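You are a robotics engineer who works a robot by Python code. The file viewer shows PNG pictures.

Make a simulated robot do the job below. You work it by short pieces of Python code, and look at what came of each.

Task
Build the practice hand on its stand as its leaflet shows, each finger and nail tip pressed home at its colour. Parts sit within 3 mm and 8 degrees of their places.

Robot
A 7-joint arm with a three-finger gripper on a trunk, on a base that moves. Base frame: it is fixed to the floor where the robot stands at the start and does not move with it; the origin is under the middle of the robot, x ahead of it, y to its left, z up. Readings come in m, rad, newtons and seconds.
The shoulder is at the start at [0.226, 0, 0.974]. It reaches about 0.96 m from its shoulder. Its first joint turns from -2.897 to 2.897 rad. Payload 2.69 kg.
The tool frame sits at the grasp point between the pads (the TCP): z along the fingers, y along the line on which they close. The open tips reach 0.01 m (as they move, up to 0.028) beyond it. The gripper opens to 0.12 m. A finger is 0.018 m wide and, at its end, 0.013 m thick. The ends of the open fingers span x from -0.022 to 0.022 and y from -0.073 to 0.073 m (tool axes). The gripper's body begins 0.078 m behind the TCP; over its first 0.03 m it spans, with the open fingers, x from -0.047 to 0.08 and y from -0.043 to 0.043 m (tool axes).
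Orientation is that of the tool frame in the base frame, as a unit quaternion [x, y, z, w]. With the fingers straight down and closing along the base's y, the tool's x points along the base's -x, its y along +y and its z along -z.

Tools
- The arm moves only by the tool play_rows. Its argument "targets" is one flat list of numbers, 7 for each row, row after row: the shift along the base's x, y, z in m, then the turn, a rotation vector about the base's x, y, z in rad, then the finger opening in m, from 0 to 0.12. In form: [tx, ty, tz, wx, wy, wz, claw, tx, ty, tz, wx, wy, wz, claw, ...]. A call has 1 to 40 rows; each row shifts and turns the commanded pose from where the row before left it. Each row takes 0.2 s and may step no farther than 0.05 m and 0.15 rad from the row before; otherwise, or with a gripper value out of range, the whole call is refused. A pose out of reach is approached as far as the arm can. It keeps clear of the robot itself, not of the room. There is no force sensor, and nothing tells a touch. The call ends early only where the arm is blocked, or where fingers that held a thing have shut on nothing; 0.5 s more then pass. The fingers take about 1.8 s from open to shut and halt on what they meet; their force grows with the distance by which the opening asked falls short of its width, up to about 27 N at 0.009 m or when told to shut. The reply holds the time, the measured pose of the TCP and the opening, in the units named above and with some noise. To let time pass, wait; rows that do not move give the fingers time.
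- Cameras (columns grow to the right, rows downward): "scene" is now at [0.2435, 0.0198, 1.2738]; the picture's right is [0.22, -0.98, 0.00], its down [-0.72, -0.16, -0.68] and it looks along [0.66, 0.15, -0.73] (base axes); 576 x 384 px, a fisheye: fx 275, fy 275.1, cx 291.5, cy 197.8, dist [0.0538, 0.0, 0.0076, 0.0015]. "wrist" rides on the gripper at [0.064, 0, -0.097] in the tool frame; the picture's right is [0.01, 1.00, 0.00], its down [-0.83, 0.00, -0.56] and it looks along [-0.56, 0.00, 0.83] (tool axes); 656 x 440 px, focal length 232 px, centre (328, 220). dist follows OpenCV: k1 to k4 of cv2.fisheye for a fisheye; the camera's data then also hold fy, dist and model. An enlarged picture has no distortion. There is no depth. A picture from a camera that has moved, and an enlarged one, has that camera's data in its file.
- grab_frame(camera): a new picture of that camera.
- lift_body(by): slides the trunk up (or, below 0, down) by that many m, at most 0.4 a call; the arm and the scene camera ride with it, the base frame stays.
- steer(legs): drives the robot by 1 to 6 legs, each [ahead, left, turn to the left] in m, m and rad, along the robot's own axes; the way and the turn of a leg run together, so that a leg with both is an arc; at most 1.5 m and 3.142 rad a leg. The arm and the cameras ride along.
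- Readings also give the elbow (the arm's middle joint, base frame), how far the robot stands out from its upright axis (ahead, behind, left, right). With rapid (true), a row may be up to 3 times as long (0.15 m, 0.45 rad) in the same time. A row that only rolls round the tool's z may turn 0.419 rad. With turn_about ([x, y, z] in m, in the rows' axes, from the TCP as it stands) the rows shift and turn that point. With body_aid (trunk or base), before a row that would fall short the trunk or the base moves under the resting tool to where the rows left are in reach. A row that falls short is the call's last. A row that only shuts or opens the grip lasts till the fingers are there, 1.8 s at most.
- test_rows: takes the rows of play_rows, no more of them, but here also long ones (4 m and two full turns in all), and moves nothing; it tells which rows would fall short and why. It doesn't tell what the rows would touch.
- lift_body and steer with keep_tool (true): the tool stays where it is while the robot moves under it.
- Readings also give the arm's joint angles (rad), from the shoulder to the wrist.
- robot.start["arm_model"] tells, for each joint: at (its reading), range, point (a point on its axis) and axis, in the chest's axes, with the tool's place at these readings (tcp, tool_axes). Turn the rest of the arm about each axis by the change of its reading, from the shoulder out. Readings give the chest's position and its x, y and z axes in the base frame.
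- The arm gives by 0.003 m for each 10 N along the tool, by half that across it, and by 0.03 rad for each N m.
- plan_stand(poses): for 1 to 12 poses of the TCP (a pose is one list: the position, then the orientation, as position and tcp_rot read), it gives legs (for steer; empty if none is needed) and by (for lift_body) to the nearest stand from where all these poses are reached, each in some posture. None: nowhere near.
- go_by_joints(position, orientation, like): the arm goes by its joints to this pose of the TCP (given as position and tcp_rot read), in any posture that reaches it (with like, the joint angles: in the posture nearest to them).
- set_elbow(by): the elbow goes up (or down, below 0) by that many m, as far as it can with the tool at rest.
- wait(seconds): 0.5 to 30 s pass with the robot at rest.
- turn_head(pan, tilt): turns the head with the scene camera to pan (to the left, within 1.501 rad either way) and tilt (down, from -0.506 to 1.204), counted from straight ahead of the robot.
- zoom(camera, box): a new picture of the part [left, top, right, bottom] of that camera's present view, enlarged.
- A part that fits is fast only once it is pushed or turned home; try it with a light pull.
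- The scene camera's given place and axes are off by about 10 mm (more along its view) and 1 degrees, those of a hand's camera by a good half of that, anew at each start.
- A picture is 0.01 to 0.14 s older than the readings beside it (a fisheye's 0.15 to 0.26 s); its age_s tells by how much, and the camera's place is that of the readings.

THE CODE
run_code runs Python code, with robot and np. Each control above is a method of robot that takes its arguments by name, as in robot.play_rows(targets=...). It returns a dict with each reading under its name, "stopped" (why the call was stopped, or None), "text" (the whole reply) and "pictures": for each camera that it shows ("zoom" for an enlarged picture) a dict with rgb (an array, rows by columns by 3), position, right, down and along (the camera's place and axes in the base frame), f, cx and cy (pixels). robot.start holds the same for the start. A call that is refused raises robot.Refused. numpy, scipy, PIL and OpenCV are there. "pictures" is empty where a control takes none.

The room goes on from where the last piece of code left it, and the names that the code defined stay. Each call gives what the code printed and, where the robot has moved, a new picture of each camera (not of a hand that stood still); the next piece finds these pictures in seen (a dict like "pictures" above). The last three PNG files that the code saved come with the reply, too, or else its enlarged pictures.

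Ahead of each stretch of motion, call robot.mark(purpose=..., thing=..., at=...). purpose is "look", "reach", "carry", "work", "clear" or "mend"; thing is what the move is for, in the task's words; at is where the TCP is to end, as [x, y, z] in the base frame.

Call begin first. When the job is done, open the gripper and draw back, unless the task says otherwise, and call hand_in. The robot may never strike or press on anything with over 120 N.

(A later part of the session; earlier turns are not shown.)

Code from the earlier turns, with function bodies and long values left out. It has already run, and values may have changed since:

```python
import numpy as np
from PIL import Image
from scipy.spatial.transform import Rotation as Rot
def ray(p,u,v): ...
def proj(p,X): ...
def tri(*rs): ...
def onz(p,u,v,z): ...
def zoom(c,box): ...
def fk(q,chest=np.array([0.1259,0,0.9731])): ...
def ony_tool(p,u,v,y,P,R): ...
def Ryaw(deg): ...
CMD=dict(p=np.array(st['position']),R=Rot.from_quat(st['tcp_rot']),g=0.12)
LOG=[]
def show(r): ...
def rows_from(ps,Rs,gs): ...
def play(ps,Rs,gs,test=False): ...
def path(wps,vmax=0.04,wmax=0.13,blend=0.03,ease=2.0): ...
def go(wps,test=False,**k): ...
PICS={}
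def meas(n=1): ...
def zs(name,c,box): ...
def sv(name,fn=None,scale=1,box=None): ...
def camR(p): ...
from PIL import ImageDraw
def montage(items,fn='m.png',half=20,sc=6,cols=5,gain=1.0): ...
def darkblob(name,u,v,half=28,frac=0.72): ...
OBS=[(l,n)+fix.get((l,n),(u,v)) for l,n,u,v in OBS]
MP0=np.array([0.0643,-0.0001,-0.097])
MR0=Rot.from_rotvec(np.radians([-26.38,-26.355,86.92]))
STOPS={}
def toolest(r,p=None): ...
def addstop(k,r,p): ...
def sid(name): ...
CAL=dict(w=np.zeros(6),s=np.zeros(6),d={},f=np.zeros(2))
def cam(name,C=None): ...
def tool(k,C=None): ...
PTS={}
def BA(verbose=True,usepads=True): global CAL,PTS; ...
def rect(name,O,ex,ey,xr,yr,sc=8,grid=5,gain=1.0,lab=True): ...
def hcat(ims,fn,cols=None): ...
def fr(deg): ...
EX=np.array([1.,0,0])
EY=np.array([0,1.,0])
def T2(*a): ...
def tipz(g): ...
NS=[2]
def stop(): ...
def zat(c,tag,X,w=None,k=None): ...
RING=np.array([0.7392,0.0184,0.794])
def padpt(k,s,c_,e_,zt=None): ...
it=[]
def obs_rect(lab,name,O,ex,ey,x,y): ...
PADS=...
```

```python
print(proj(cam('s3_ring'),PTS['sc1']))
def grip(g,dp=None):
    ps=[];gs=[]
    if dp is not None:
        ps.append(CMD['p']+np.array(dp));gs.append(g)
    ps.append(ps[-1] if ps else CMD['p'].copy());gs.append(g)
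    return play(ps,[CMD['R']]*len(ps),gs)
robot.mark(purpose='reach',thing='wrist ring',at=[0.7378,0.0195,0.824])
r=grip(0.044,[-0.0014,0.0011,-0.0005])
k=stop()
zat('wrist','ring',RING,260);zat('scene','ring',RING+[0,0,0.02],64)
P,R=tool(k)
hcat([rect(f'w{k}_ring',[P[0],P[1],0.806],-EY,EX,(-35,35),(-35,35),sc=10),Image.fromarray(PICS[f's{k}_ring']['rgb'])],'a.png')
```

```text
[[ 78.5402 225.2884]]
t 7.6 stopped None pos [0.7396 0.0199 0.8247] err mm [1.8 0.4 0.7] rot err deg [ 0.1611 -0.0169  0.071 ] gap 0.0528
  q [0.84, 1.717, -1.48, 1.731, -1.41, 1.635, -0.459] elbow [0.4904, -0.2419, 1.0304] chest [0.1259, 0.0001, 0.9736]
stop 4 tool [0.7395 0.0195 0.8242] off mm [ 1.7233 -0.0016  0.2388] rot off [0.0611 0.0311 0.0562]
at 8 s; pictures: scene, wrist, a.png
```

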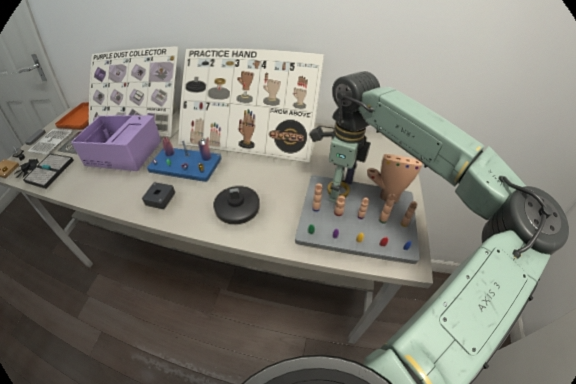

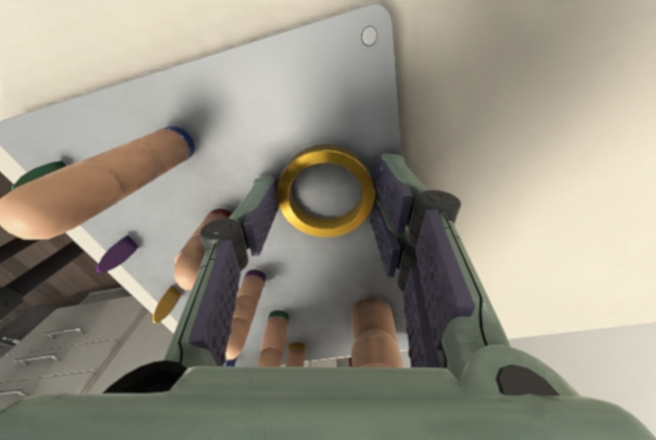

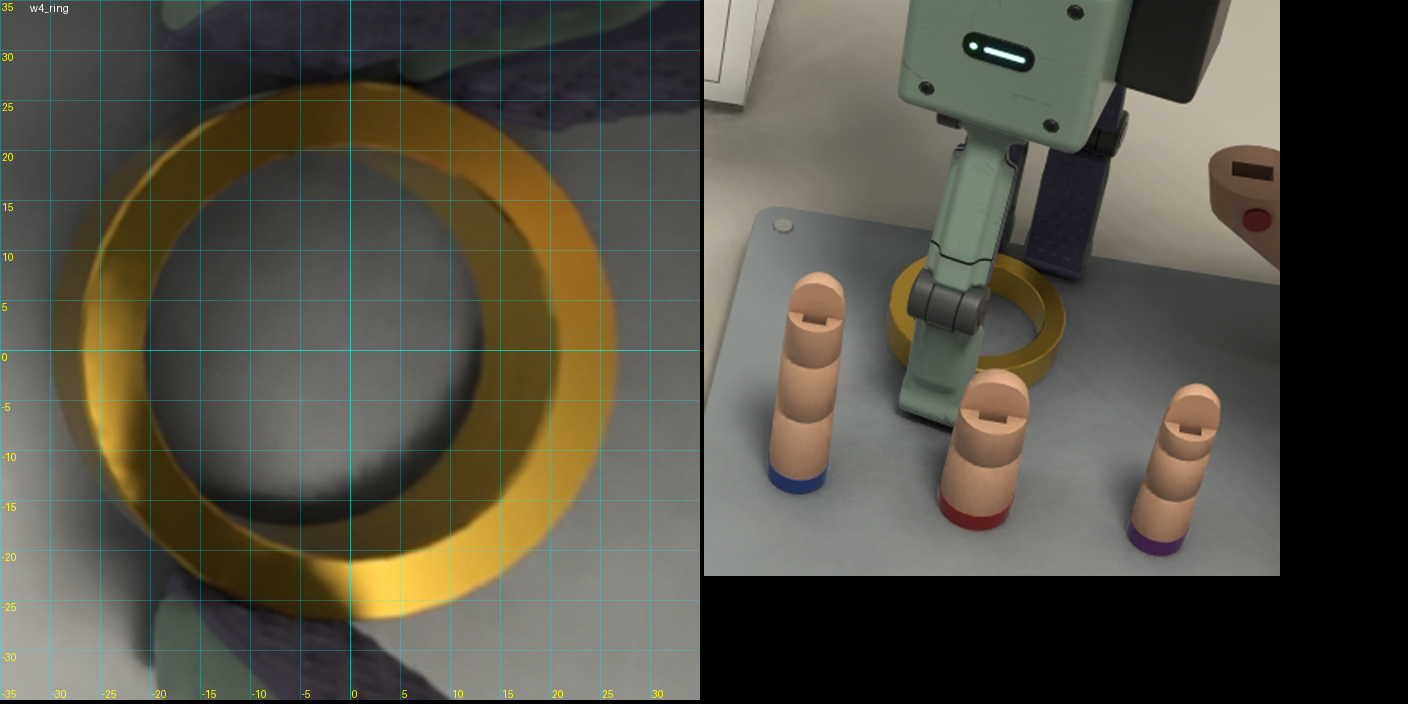

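```python
STAND=np.array([0.6399,0.2473,0.8125])
robot.mark(purpose='carry',thing='wrist ring',at=[0.6399,0.2473,0.83])
p=CMD['p'].copy()
r=go([([p[0],p[1],0.925],None,None),([0.6399,0.2473,0.91],Ryaw(-85),None),([0.6399,0.2473,0.856],None,None)],vmax=0.035,blend=0.035)
k=stop()
zat('wrist','ring',STAND,220);zat('scene','ring',STAND+[0,0,0.01],64)
P,R=tool(k)
hcat([rect(f'w{k}_ring',[0.6399,0.2473,P[2]-0.0182],-EY,EX,(-32,32),(-32,32),sc=10,gain=1.5),Image.fromarray(PICS[f's{k}_ring']['rgb'])],'a.png')
```

```text
t 10.1 stopped stopped in row 11: the held thing left the tool; the commanded pose is now the measured one pos [0.658  0.2051 0.9128] err mm [ 18.1 -42.2  56.8] rot err deg [ 0.0845 -0.0774 -3.0552] gap 0.0438
  q [0.499, 1.88, -1.367, 1.777, -1.225, 1.696, -0.272] elbow [0.5438, -0.1339, 1.0903] chest [0.1259, -0.0001, 0.9736]
time: 10.1
position: [0.658, 0.2051, 0.9128]
tcp_rot: [0.695, 0.719, 0.001, 0.0]
finger_gap: 0.0438
joint angles: [0.499, 1.88, -1.367, 1.777, -1.225, 1.696, -0.272]
elbow: [0.5438, -0.1339, 1.0903]
joints allow a turn about the tool's z of: [3.316, -2.793]
trunk travel left (down, up): [-0.551, 0.062]
robot x, y, heading: [-0.0013, 0.0025, 0.002]
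stands out: [0.702, 0.306, 0.306, 0.306]
chest position: [0.1259, -0.0001, 0.9736]
chest axes: [[1.0, -0.0001, 0.0], [0.0001, 1.0, 0.0002], [0.0, -0.0002, 1.0]]
head pan, tilt: [0.222, 0.824]
stopped in row 11: the held thing left the tool; the commanded pose is now the measured one
stop 5 tool [0.6584 0.2049 0.913 ] off mm [ 18.517  -42.3746  57.0395] rot off [ 0.0368 -0.0598 -3.0685]
at 10 s; pictures: scene, wrist, a.png
```

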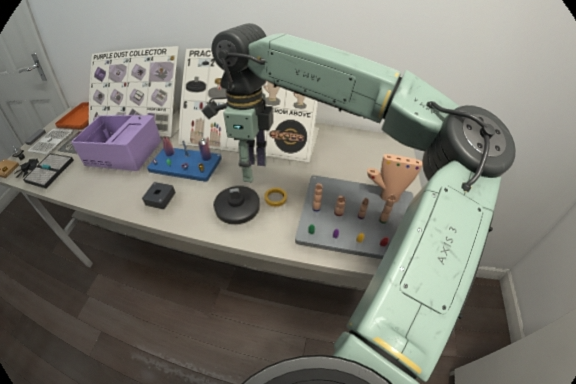

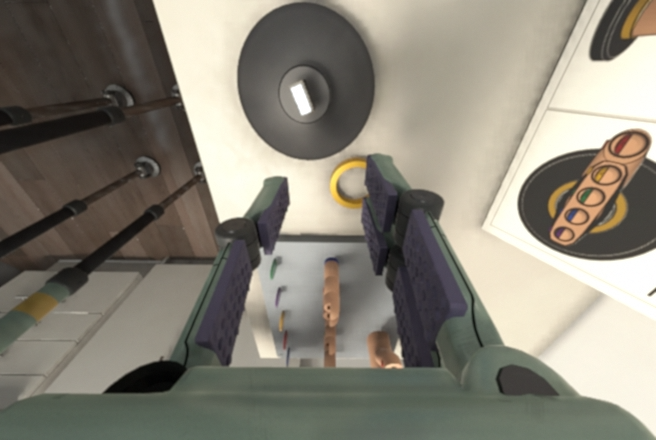

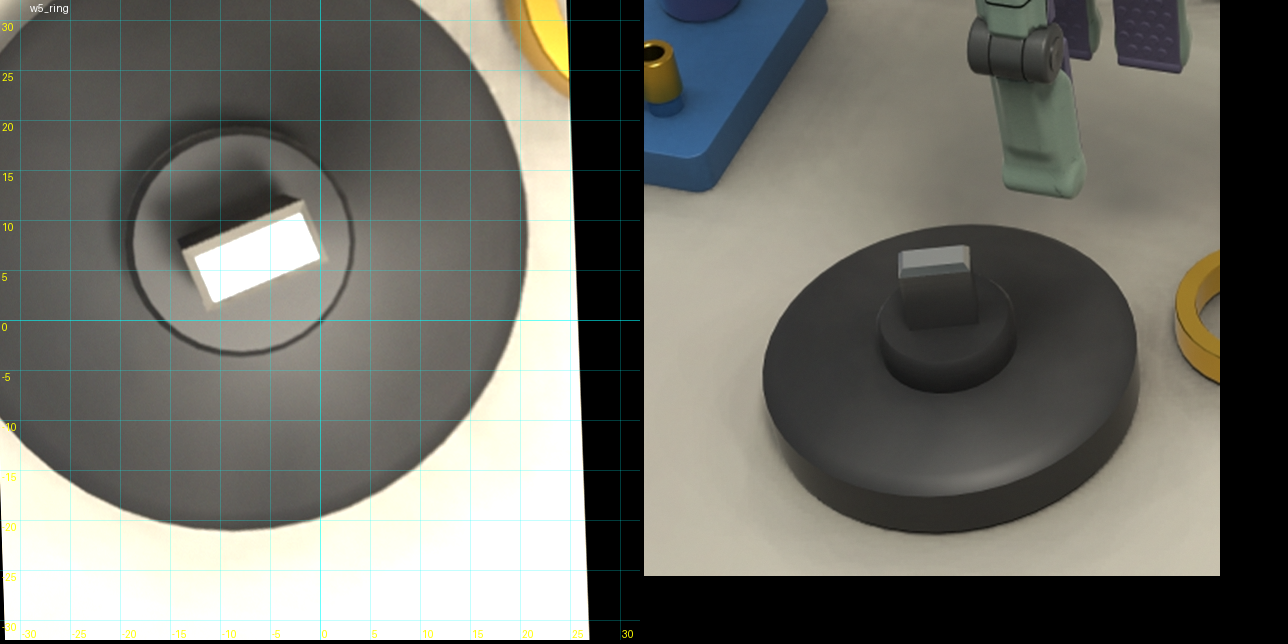

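```python
r=LOG[-1][1]
CMD['p']=tool('5')[0].copy();CMD['R']=tool('5')[1]
zat('wrist','pads',tool('5')[0]+[0,0,-0.01],260);zat('scene','fall',[0.69,0.165,0.79],64);zat('scene','tray',[0.66,0.02,0.81],110)
zat('wrist','stand',STAND,110);zat('scene','pads',tool('5')[0]+[0,0,0.0],64)
def overlay(name,lines,sc=2,gain=1.0):
    im=Image.fromarray(np.clip(PICS[name]['rgb']*float(gain),0,255).astype(np.uint8));im=im.resize((int(im.width*sc),int(im.height*sc)),Image.BICUBIC);d=ImageDraw.Draw(im)
    for L in lines:
        uv=(proj(cam(name),np.array(L))+0.5)*sc-0.5;d.line([tuple(x) for x in uv],fill=(0,255,255))
    return im
def padlines(k):
    P,R=tool(k);g=STOPS[k]['gap'];zt=tipz(g);L=[]
    for s,c_ in [(1,1),(1,-1),(-1,0)]:
        L.append([P+R.apply([c_*0.013+e*0.009,s*g/2,z]) for e,z in [(1,zt),(-1,zt),(-1,zt-0.05),(1,zt-0.05),(1,zt)]])
    return L
overlay('w4_ring',padlines('4'),gain=1.6).save('a.png');overlay('w5_pads',padlines('5'),gain=1.6).save('b.png');overlay('s5_pads',padlines('5'),gain=1.3,sc=1.8).save('c.png')
```

```text
at 10 s; pictures: a.png, b.png, c.png
```

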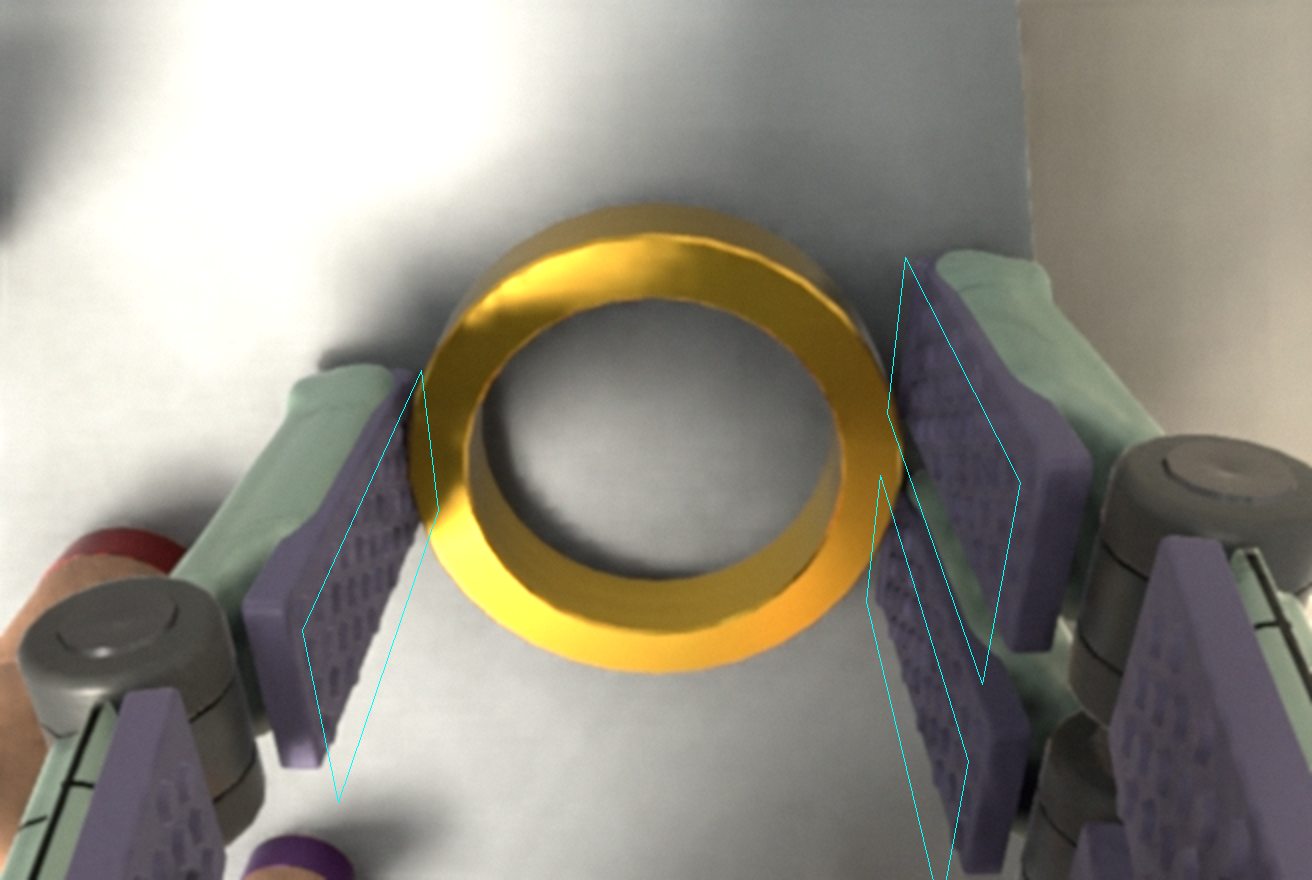

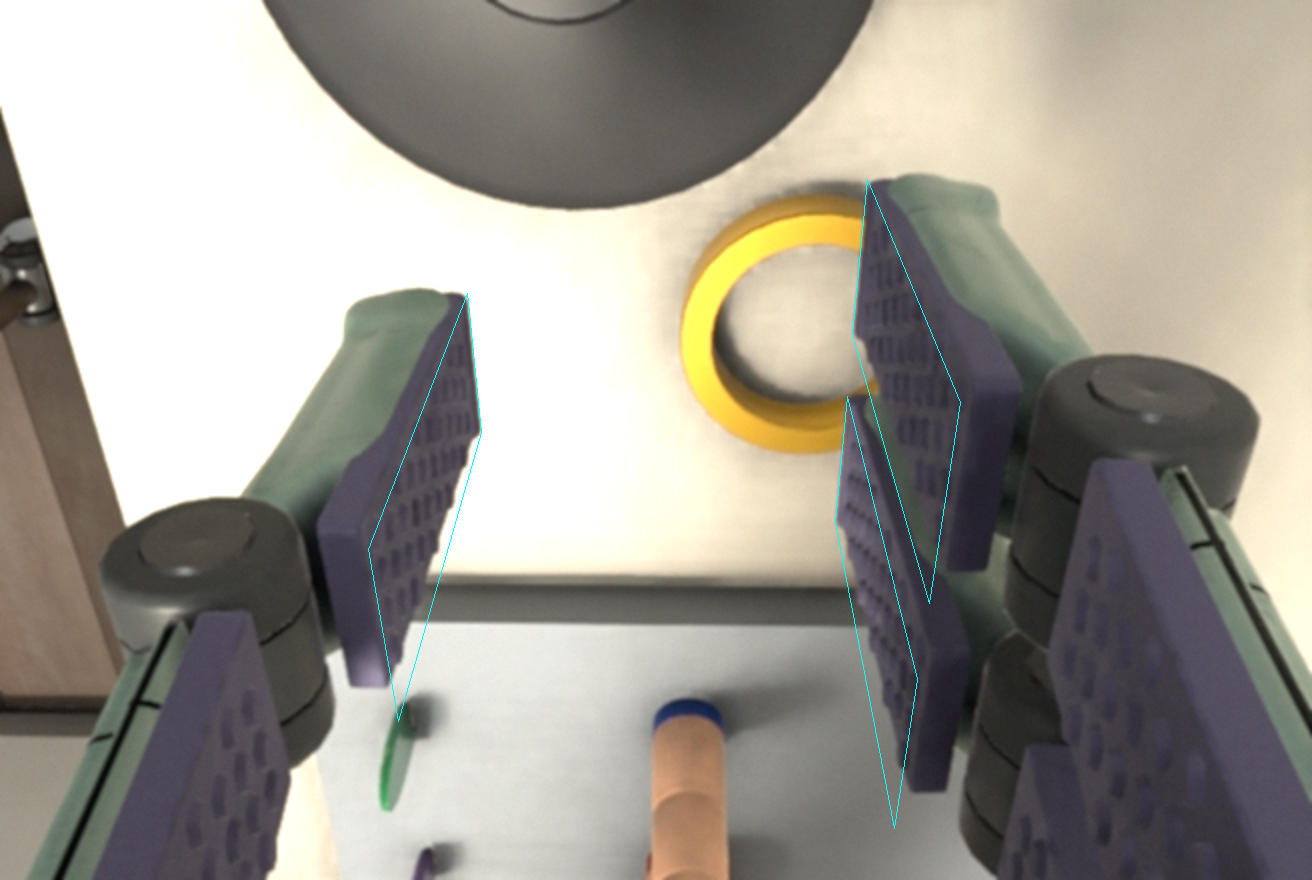

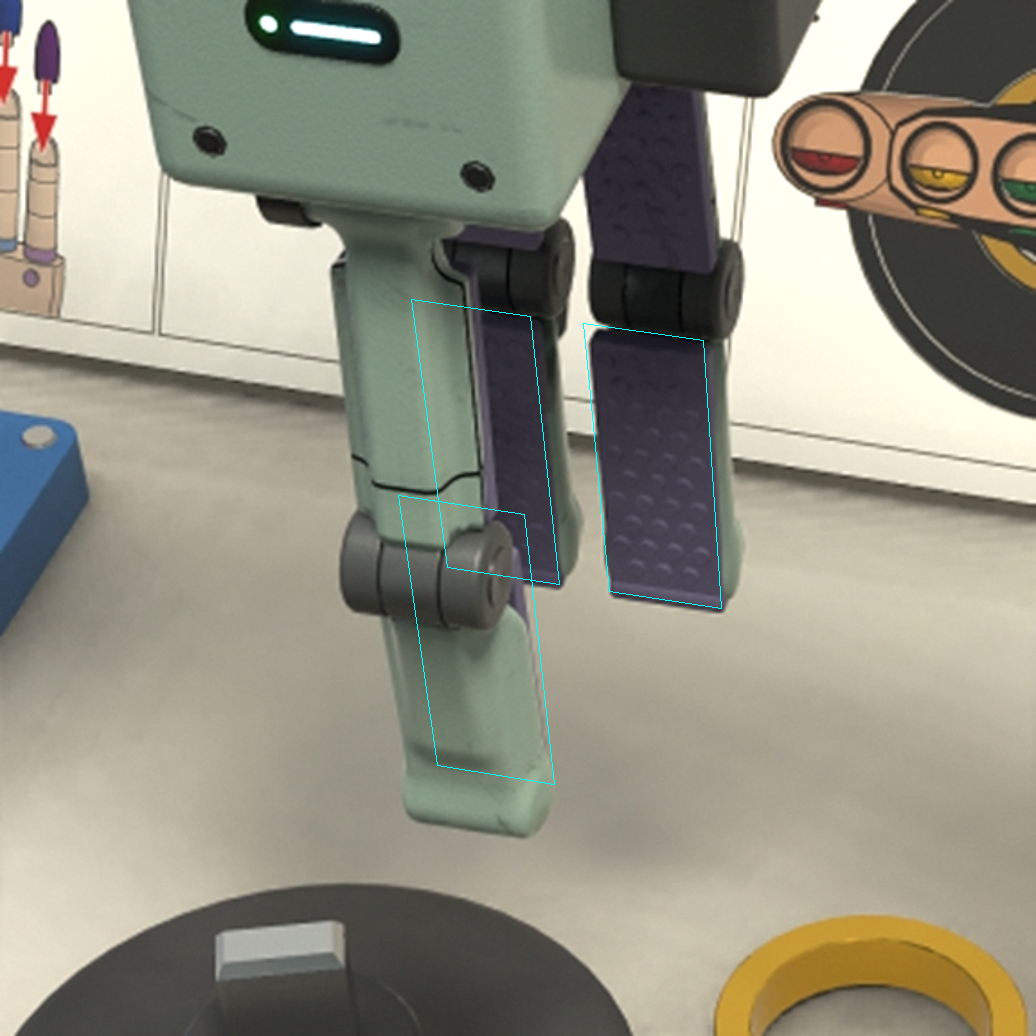

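```python
for n in ['w3_full','w3_ring','w3_sc','w3_nail','w4_full','w4_ring','w5_full','w5_ring','w5_pads','w5_stand']:
    p=PICS[n];Rc=Rot.from_matrix(camR(p))*MR0.inv();print(n,p['position']-Rc.apply(MP0),p['age_s'])
PADS=[p for p in PADS if p[0]!='s3_ring']
OBS=[o for o in OBS if o[1]!='w3_ring']
BA(verbose=True)
sx,sy=fr(22.3)
hcat([rect(n,PTS['peg'],-sy,sx,(-14,14),(-10,10),sc=20,grid=2) for n in ['w5_stand','s2_stand','w1_stand','w0_stand']],'a.png',cols=2)
X=T2(('w5_pads',811/2,332/2),('s5_fall',*proj(cam('s5_fall'),[0.69,0.165,0.79])[0]));print(X)
hcat([rect(n,[0.69,0.168,0.791],-EY,EX,(-40,40),(-40,40),sc=8) for n in ['w5_pads','s5_fall']],'b.png')
sv('s5_tray')
```

```text
w3_full [0.74   0.0168 0.8248] 0.092
w3_ring [0.74   0.0168 0.8248] 0.092
w3_sc [0.74   0.0168 0.8248] 0.092
w3_nail [0.74   0.0168 0.8248] 0.092
w4_full [0.7395 0.0195 0.8236] 0.091
w4_ring [0.7395 0.0195 0.8236] 0.091
w5_full [0.6587 0.205  0.9133] 0.083
w5_ring [0.6587 0.205  0.9133] 0.083
w5_pads [0.6587 0.205  0.9133] 0.083
w5_stand [0.6587 0.205  0.9133] 0.083
cost 14.222944230322282 140 w [-2.7853  2.1166  0.8839] [0.4025 0.2416 0.2722] sd [0.4062 0.2447 0.8689] [0.0973 0.076  0.0651]
s [ 4.0701  5.6198 -5.3213] [-0.7325 -1.0072  1.1359] sd [1.5053 1.6488 1.6619] [0.1059 0.1666 0.1259]
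pads [-0.0364  0.2138  0.1532] {'0': np.float64(0.009948906166201784), '2': np.float64(0.021770644596329828), '3': np.float64(0.025364107547303172)}
0 [-0.0392  0.1427  0.0855] [ 0.0256 -0.0039  0.0068]
1 [ 0.1004 -0.3559 -0.1524] [-0.0377  0.005   0.0093]
2 [-0.2747  0.4615  0.0575] [ 0.0224  0.0066 -0.0055]
3 [ 0.196  -0.2162  0.0105] [-0.0016 -0.0018 -0.006 ]
b1 [0.6369 0.4821 0.8038]
b2 [0.5899 0.4328 0.8039]
kb [ 0.7525 -0.1211  0.9148]
kg [ 0.7519 -0.0991  0.9148]
kp [ 0.7531 -0.1432  0.9148]
kr [ 0.7506 -0.05    0.8669]
ky [ 0.7513 -0.077   0.9149]
peg [0.6399 0.2475 0.837 ]
ring [0.7384 0.0192 0.8061]
sc1 [0.7718 0.0856 0.7958]
sc2 [ 0.5874 -0.1691  0.7955]
(array([0.6893, 0.1655, 0.7899]), [0.00081261135191737, 0.000812611351917457])
at 10 s; pictures: a.png, b.png, s5_tray.png
```

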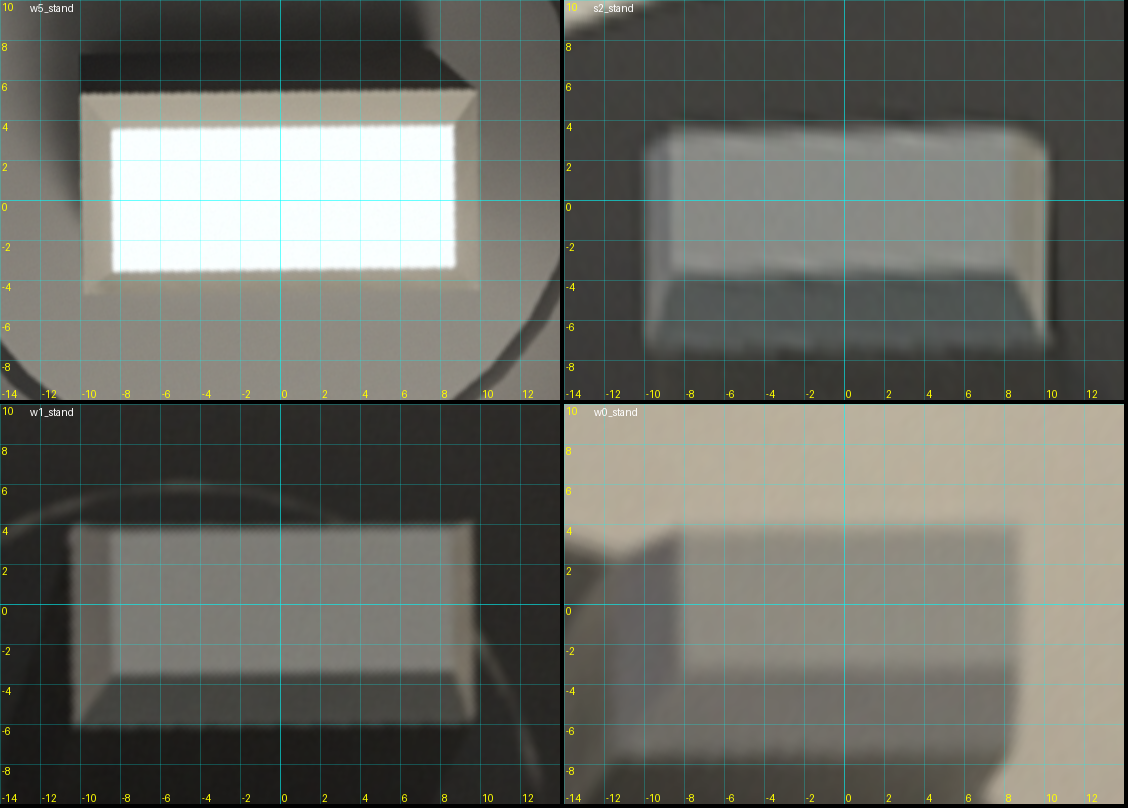

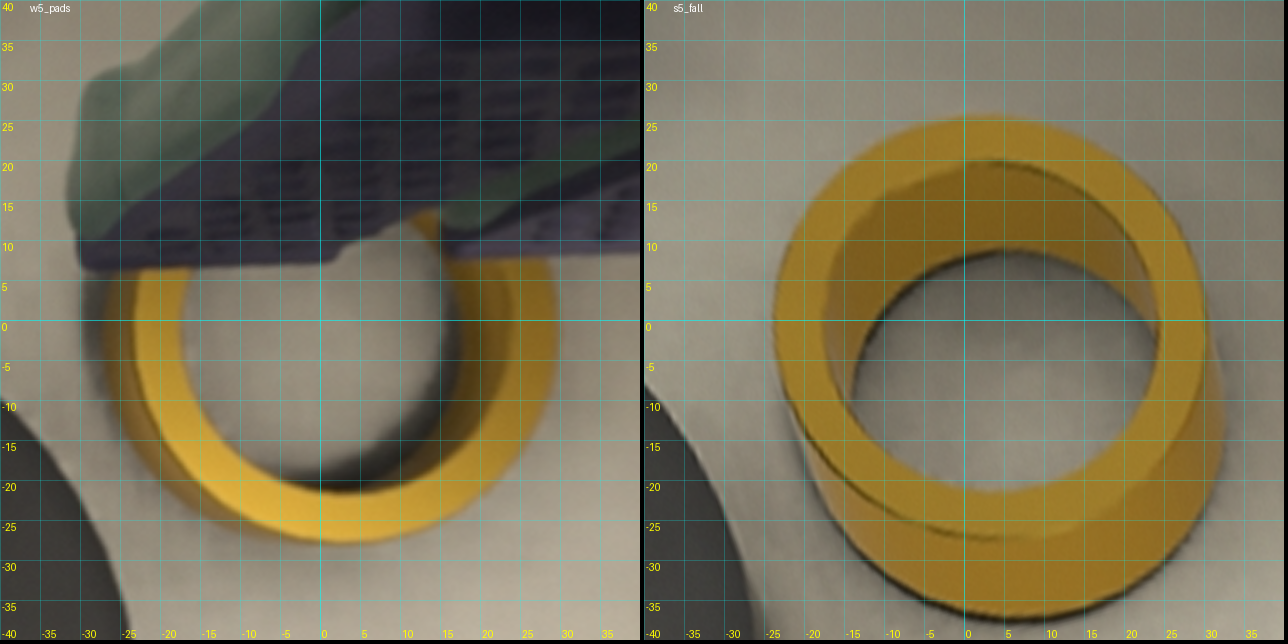

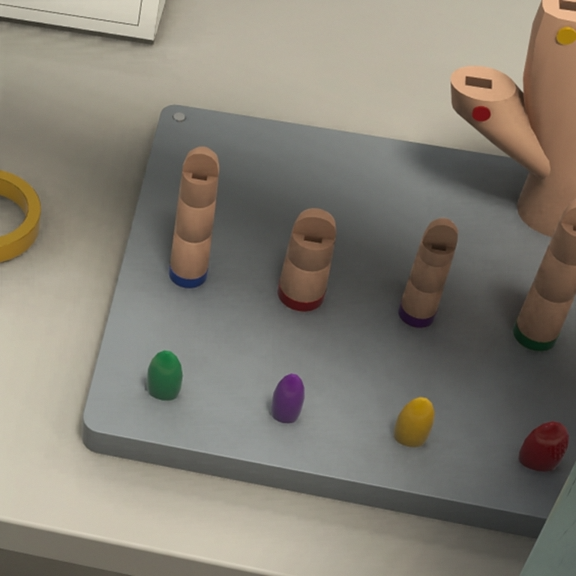

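```python
obs_rect('peg','w5_stand',PTS['peg'],-sy,sx,0.15,0.08)
def stop(n=1):
    NS[0]+=1;k=str(NS[0]);E=[];g=[]
    for i in range(n):
        r=robot.wait(seconds=0.5);LOG.append((dict(CMD),r))
        p=robot.grab_frame(camera='wrist')['pictures']['wrist'];p['cam']='wrist';p['cmd']=(CMD['p'].copy(),CMD['R']);PICS['w'+k+'_full']=p
        addstop(k,r,p);E.append(STOPS[k]);g.append(r['finger_gap'])
    STOPS[k]=dict(E[-1],P=np.mean([e['P'] for e in E],0),R=Rot.concatenate([e['R'] for e in E]).mean(),gap=float(np.mean(g)),all=E)
    P,R=tool(k)
    print('stop',k,'tool',P,'off mm',(P-CMD['p'])*1000,'rot off',np.degrees((R*CMD['R'].inv()).as_rotvec()),'gap',g)
    return k
robot.mark(purpose='mend',thing='wrist ring',at=[0.6892,0.1648,0.808])
r=go([([0.6892,0.1648,0.86],Ryaw(-70),0.07),([0.6892,0.1648,0.808],None,None)],vmax=0.022,blend=0.02)
k=stop(2)
for e in STOPS[k]['all']:
    for P,R in e['e']: print((P-CMD['p'])*1000)
zat('wrist','ring',[0.6892,0.1648,0.79],260);zat('scene','ring',[0.6892,0.1648,0.81],64)
hcat([overlay(f'w{k}_ring',padlines(k),sc=1.3),overlay(f's{k}_ring',padlines(k),sc=1)],'a.png')
P,R=tool(k)
rect(f'w{k}_ring',[P[0],P[1],0.7912],-EY,EX,(-35,35),(-35,35),sc=10).save('b.png')
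```

```text
t 12.1 stopped None pos [0.6894 0.1668 0.8078] err mm [ 0.2  2.  -0.2] rot err deg [ 0.1691  0.4413 -0.2094] gap 0.0692
  q [0.578, 1.707, -1.504, 1.82, -1.417, 1.6, -0.667] elbow [0.5451, -0.1618, 1.0266] chest [0.1259, 0.0001, 0.9736]
stop 6 tool [0.6897 0.166  0.8079] off mm [ 0.5104  1.247  -0.1372] rot off [ 0.16    0.2709 -0.2865] gap [0.0692, 0.0692]
[0.1 2.  0.3]
[ 0.6066  0.9098 -1.3109]
[ 0.8162  0.7604 -0.8201]
[0.1 2.  0.3]
[ 0.1603  1.0586 -1.3089]
[ 0.8143  0.7458 -0.8115]
at 13 s; pictures: scene, wrist, a.png, b.png
```

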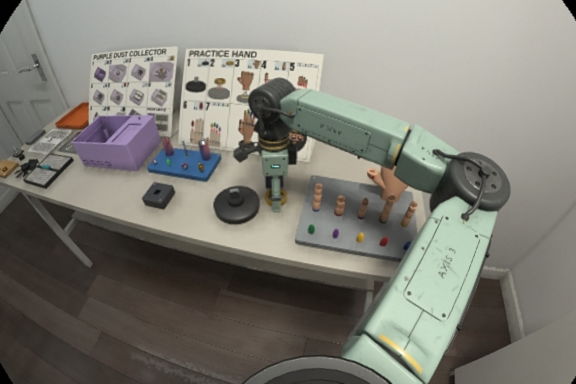

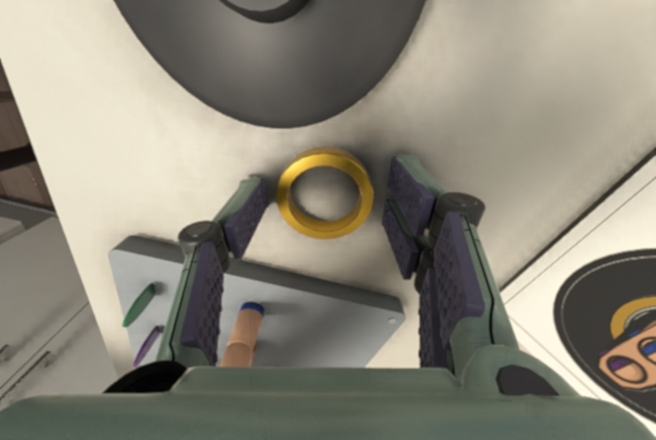

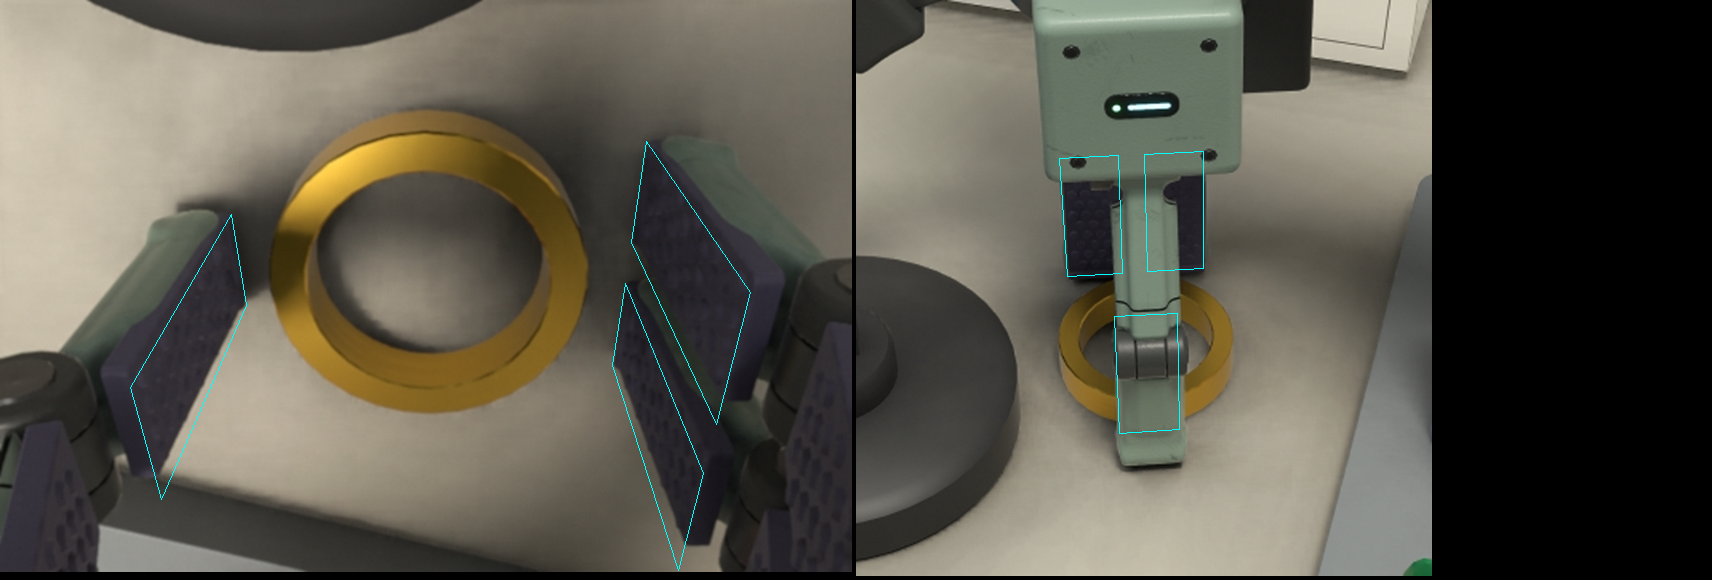

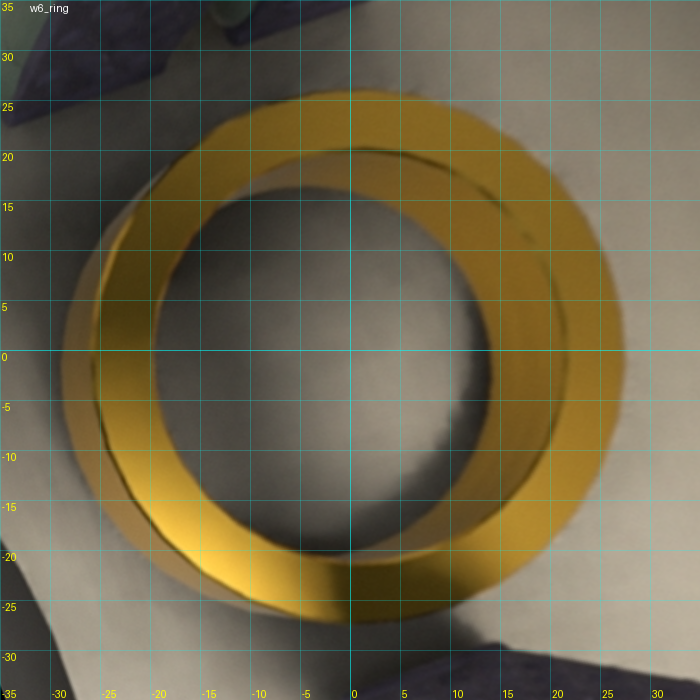

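```python
r=grip(0.047)
k=stop(1)
zat('wrist','ring',[0.6892,0.1648,0.79],260);zat('scene','ring',[0.6892,0.1648,0.81],64)
overlay(f'w{k}_ring',padlines(k),sc=2,gain=1.4).save('a.png')
P,R=tool(k)
hcat([rect(f'w{k}_ring',[P[0],P[1],0.7912],-EY,EX,(-35,35),(-35,35),sc=8),overlay(f's{k}_ring',padlines(k),sc=1)],'b.png')
zat('wrist','L',padpt(k,-1,0,0),110);zat('wrist','R',padpt(k,1,0,0),110)
hcat([overlay(f'w{k}_L',[],sc=1,gain=1.5),overlay(f'w{k}_R',[],sc=1,gain=1.5)],'c.png')
```

```text
t 14.4 stopped None pos [0.6901 0.1649 0.8074] err mm [ 0.9  0.1 -0.6] rot err deg [ 0.1314  0.1877 -0.0497] gap 0.0533
  q [0.579, 1.709, -1.503, 1.82, -1.417, 1.6, -0.67] elbow [0.5411, -0.1634, 1.0244] chest [0.1258, 0.0001, 0.9736]
stop 7 tool [0.69   0.1648 0.8077] off mm [ 0.7867  0.014  -0.3353] rot off [ 0.1667  0.1069 -0.0773] gap [0.0533]
at 15 s; pictures: scene, wrist, a.png, b.png, c.png
```

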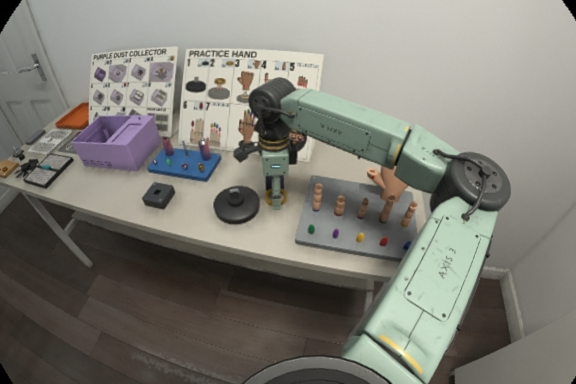

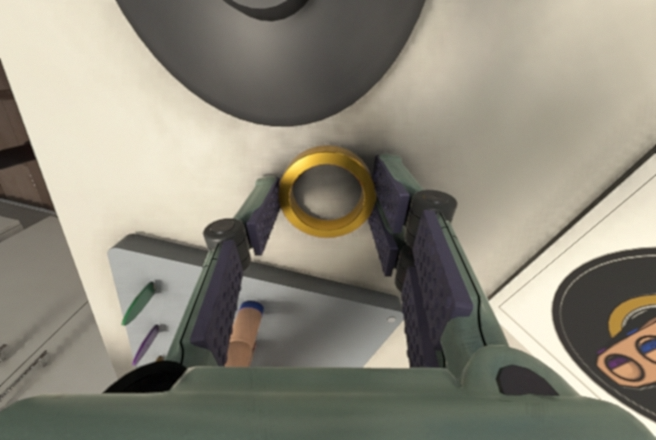

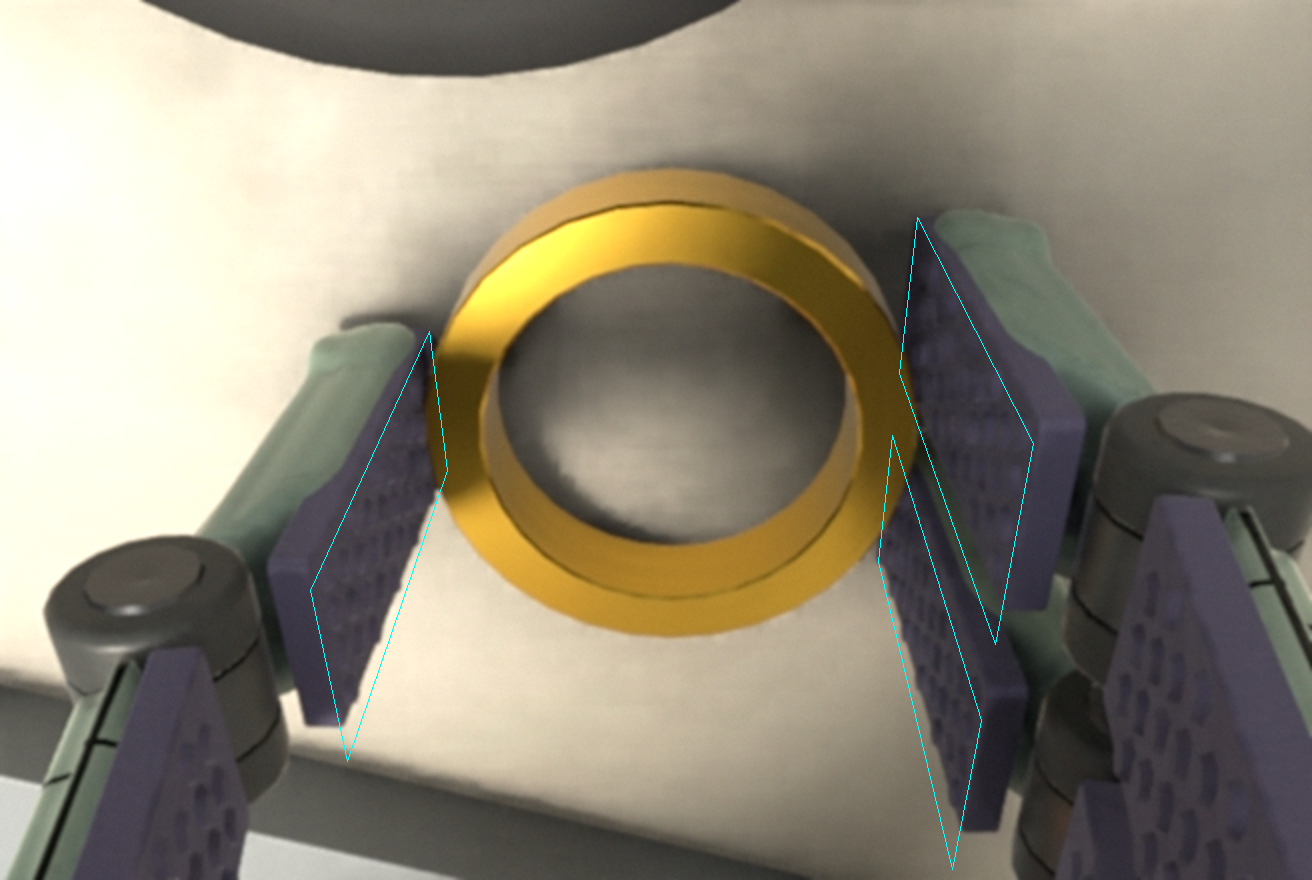

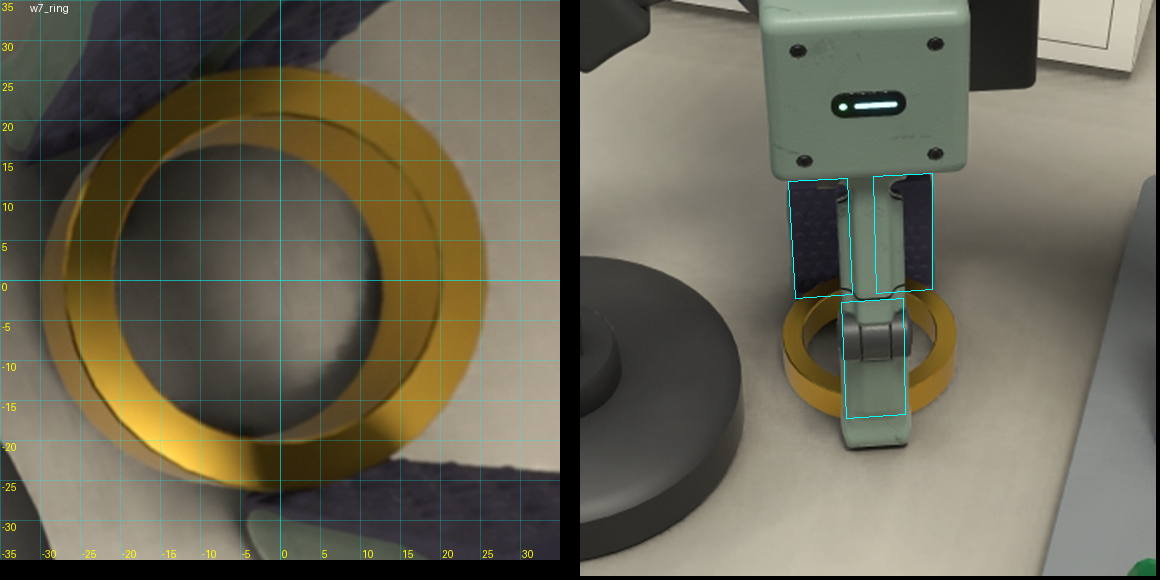

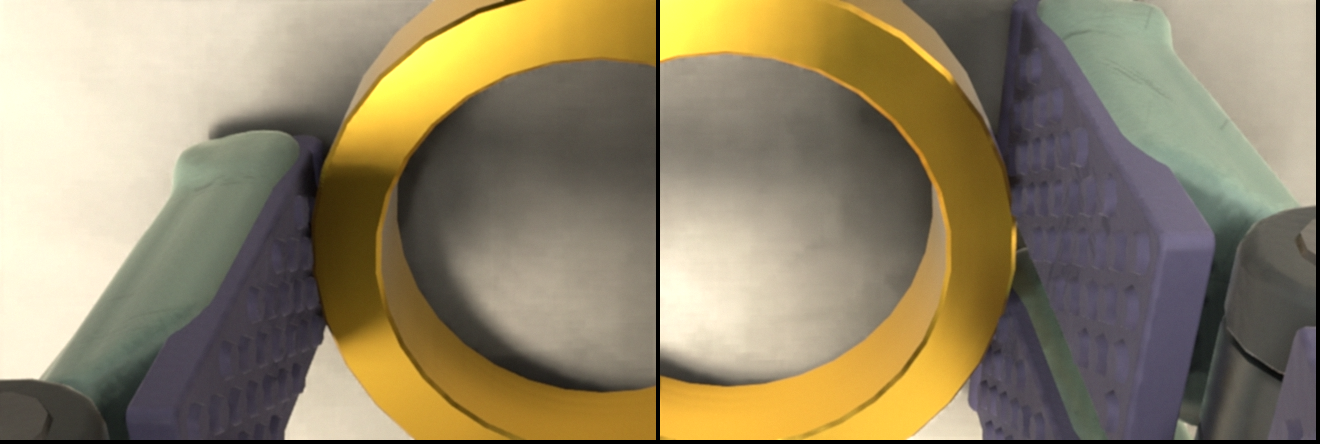

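```python
robot.mark(purpose='carry',thing='wrist ring',at=[0.6399,0.2473,0.828])
p=CMD['p'].copy()
r=go([([p[0],p[1],0.84],None,None)],vmax=0.015)
k=stop(1)
P,R=tool(k)
zat('wrist','ring',P-[0,0,0.0177],260)
hcat([rect(f'w{k}_ring',P-[0,0,0.0165],-EY,EX,(-35,35),(-35,35),sc=8),rect('w7_ring',tool('7')[0]-[0,0,0.0165],-EY,EX,(-35,35),(-35,35),sc=8)],'b.png')
```

```text
t 16.2 stopped None pos [0.6891 0.1658 0.8396] err mm [-0.1  1.  -0.4] rot err deg [ 0.2253  0.122  -0.0497] gap 0.0533
  q [0.578, 1.749, -1.454, 1.803, -1.367, 1.639, -0.675] elbow [0.5405, -0.1632, 1.0421] chest [0.1259, 0.0001, 0.9736]
stop 8 tool [0.6895 0.1655 0.8391] off mm [ 0.2763  0.7187 -0.901 ] rot off [ 0.218   0.0589 -0.0354] gap [0.0533]
at 17 s; pictures: scene, wrist, b.png
```

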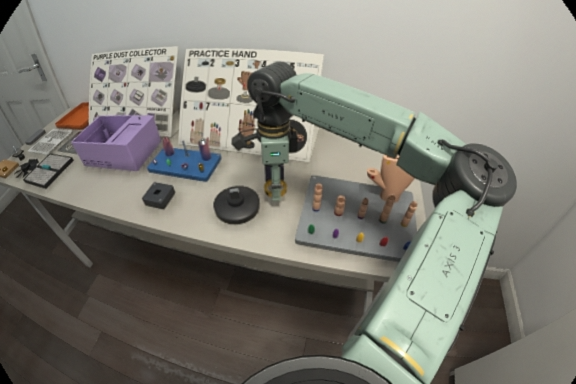

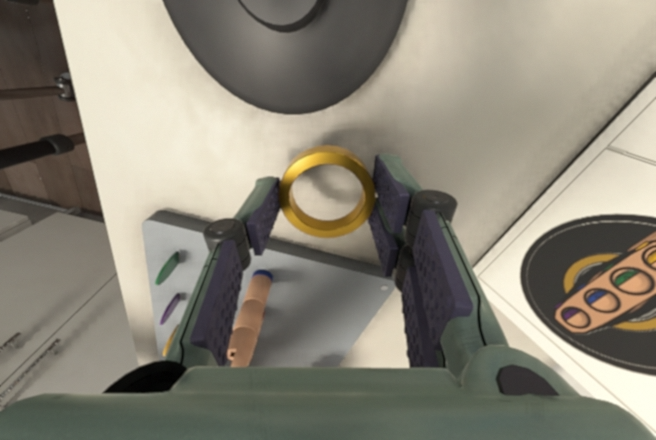

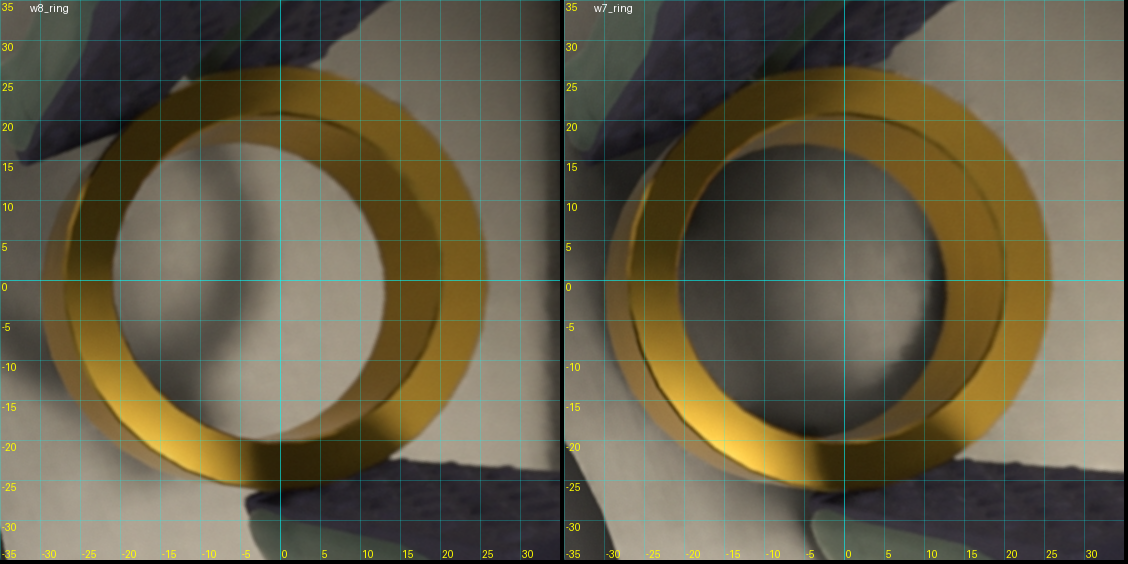

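```python
r=go([([0.675,0.188,0.881],None,None),([0.6393,0.2467,0.881],Ryaw(-75),None),([0.6393,0.2467,0.846],None,None)],vmax=0.018,blend=0.015)
k=stop(1)
P,R=tool(k)
zat('wrist','ring',P-[0,0,0.0277],200);zat('scene','ring',STAND+[0,0,0.01],64)
hcat([rect(f'w{k}_ring',[0.6399,0.2475,P[2]-0.0165],-EY,EX,(-32,32),(-32,32),sc=9,gain=1.5),rect(f'w{k}_ring',[0.6399,0.2475,0.8128],-EY,EX,(-32,32),(-32,32),sc=9,gain=1.5)],'b.png')
sv(f's{k}_ring')
```

```text
t 19.4 stopped None pos [0.6388 0.2475 0.8452] err mm [-0.5  0.8 -0.8] rot err deg [0.3911 0.1332 0.1143] gap 0.0533
  q [0.408, 1.794, -1.464, 1.841, -1.326, 1.604, -0.386] elbow [0.5618, -0.1056, 1.0598] chest [0.1259, 0.0001, 0.9736]
stop 9 tool [0.6386 0.2474 0.8454] off mm [-0.738   0.6708 -0.5862] rot off [0.3825 0.0228 0.1549] gap [0.0533]
at 20 s; pictures: scene, wrist, b.png, s9_ring.png
```

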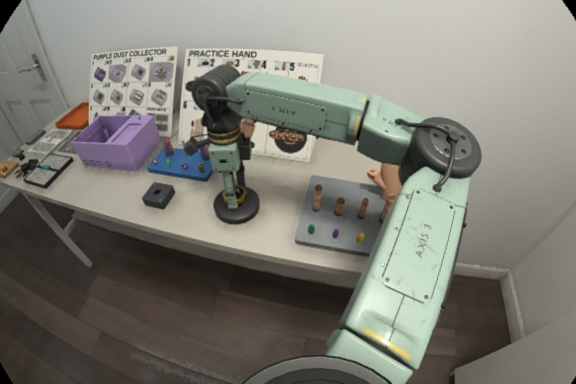

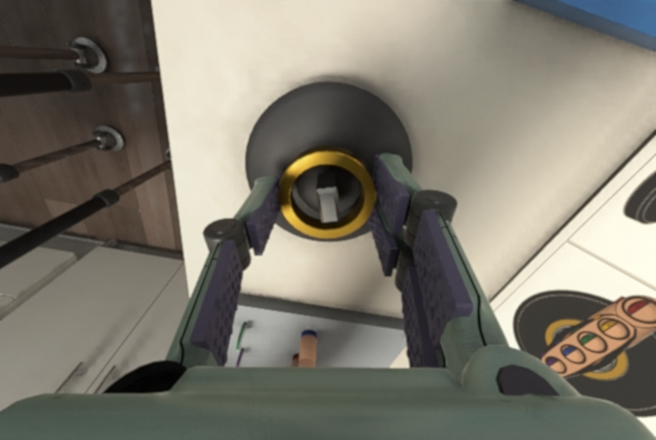

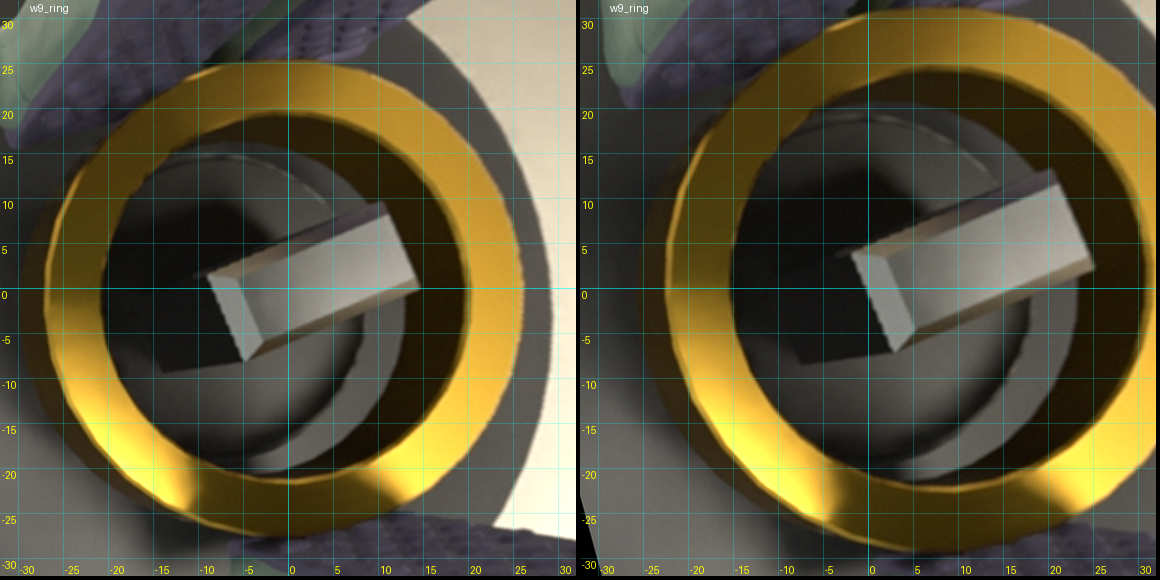

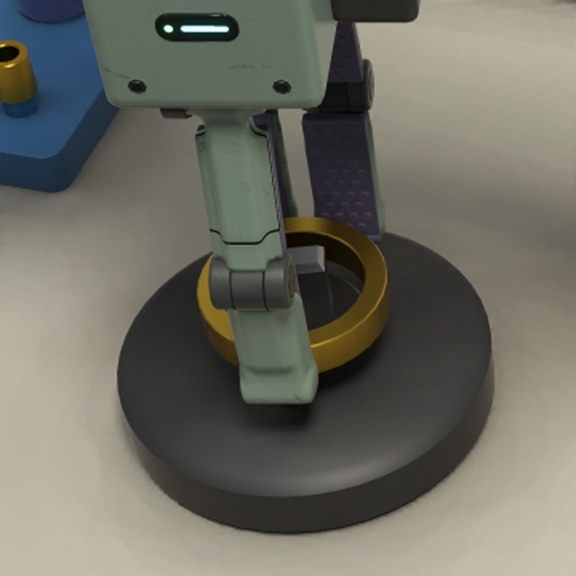

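```python
r=go([([0.6402,0.2465,0.841],None,None),([0.6402,0.2465,0.8283],None,None)],vmax=0.006,blend=0.002,ease=1.2)
k=stop(1)
P,R=tool(k)
zat('wrist','ring',P-[0,0,0.0277],200);zat('scene','ring',STAND+[0,0,0.01],64)
hcat([rect(f'w{k}_ring',[0.6399,0.2475,0.8120],-EY,EX,(-32,32),(-32,32),sc=9,gain=1.5),overlay(f's{k}_ring',[],1,1.3)],'b.png')
```

```text
t 21.0 stopped None pos [0.639  0.2472 0.8291] err mm [-1.2  0.7  0.8] rot err deg [ 0.1818 -0.1395  0.1143] gap 0.0533
  q [0.407, 1.777, -1.492, 1.85, -1.351, 1.587, -0.382] elbow [0.5664, -0.1075, 1.0508] chest [0.1255, 0.0001, 0.9741]
stop 10 tool [0.6391 0.247  0.8296] off mm [-1.1054  0.5413  1.2984] rot off [ 0.0775 -0.107   0.1196] gap [0.0533]
at 22 s; pictures: scene, wrist, b.png
```

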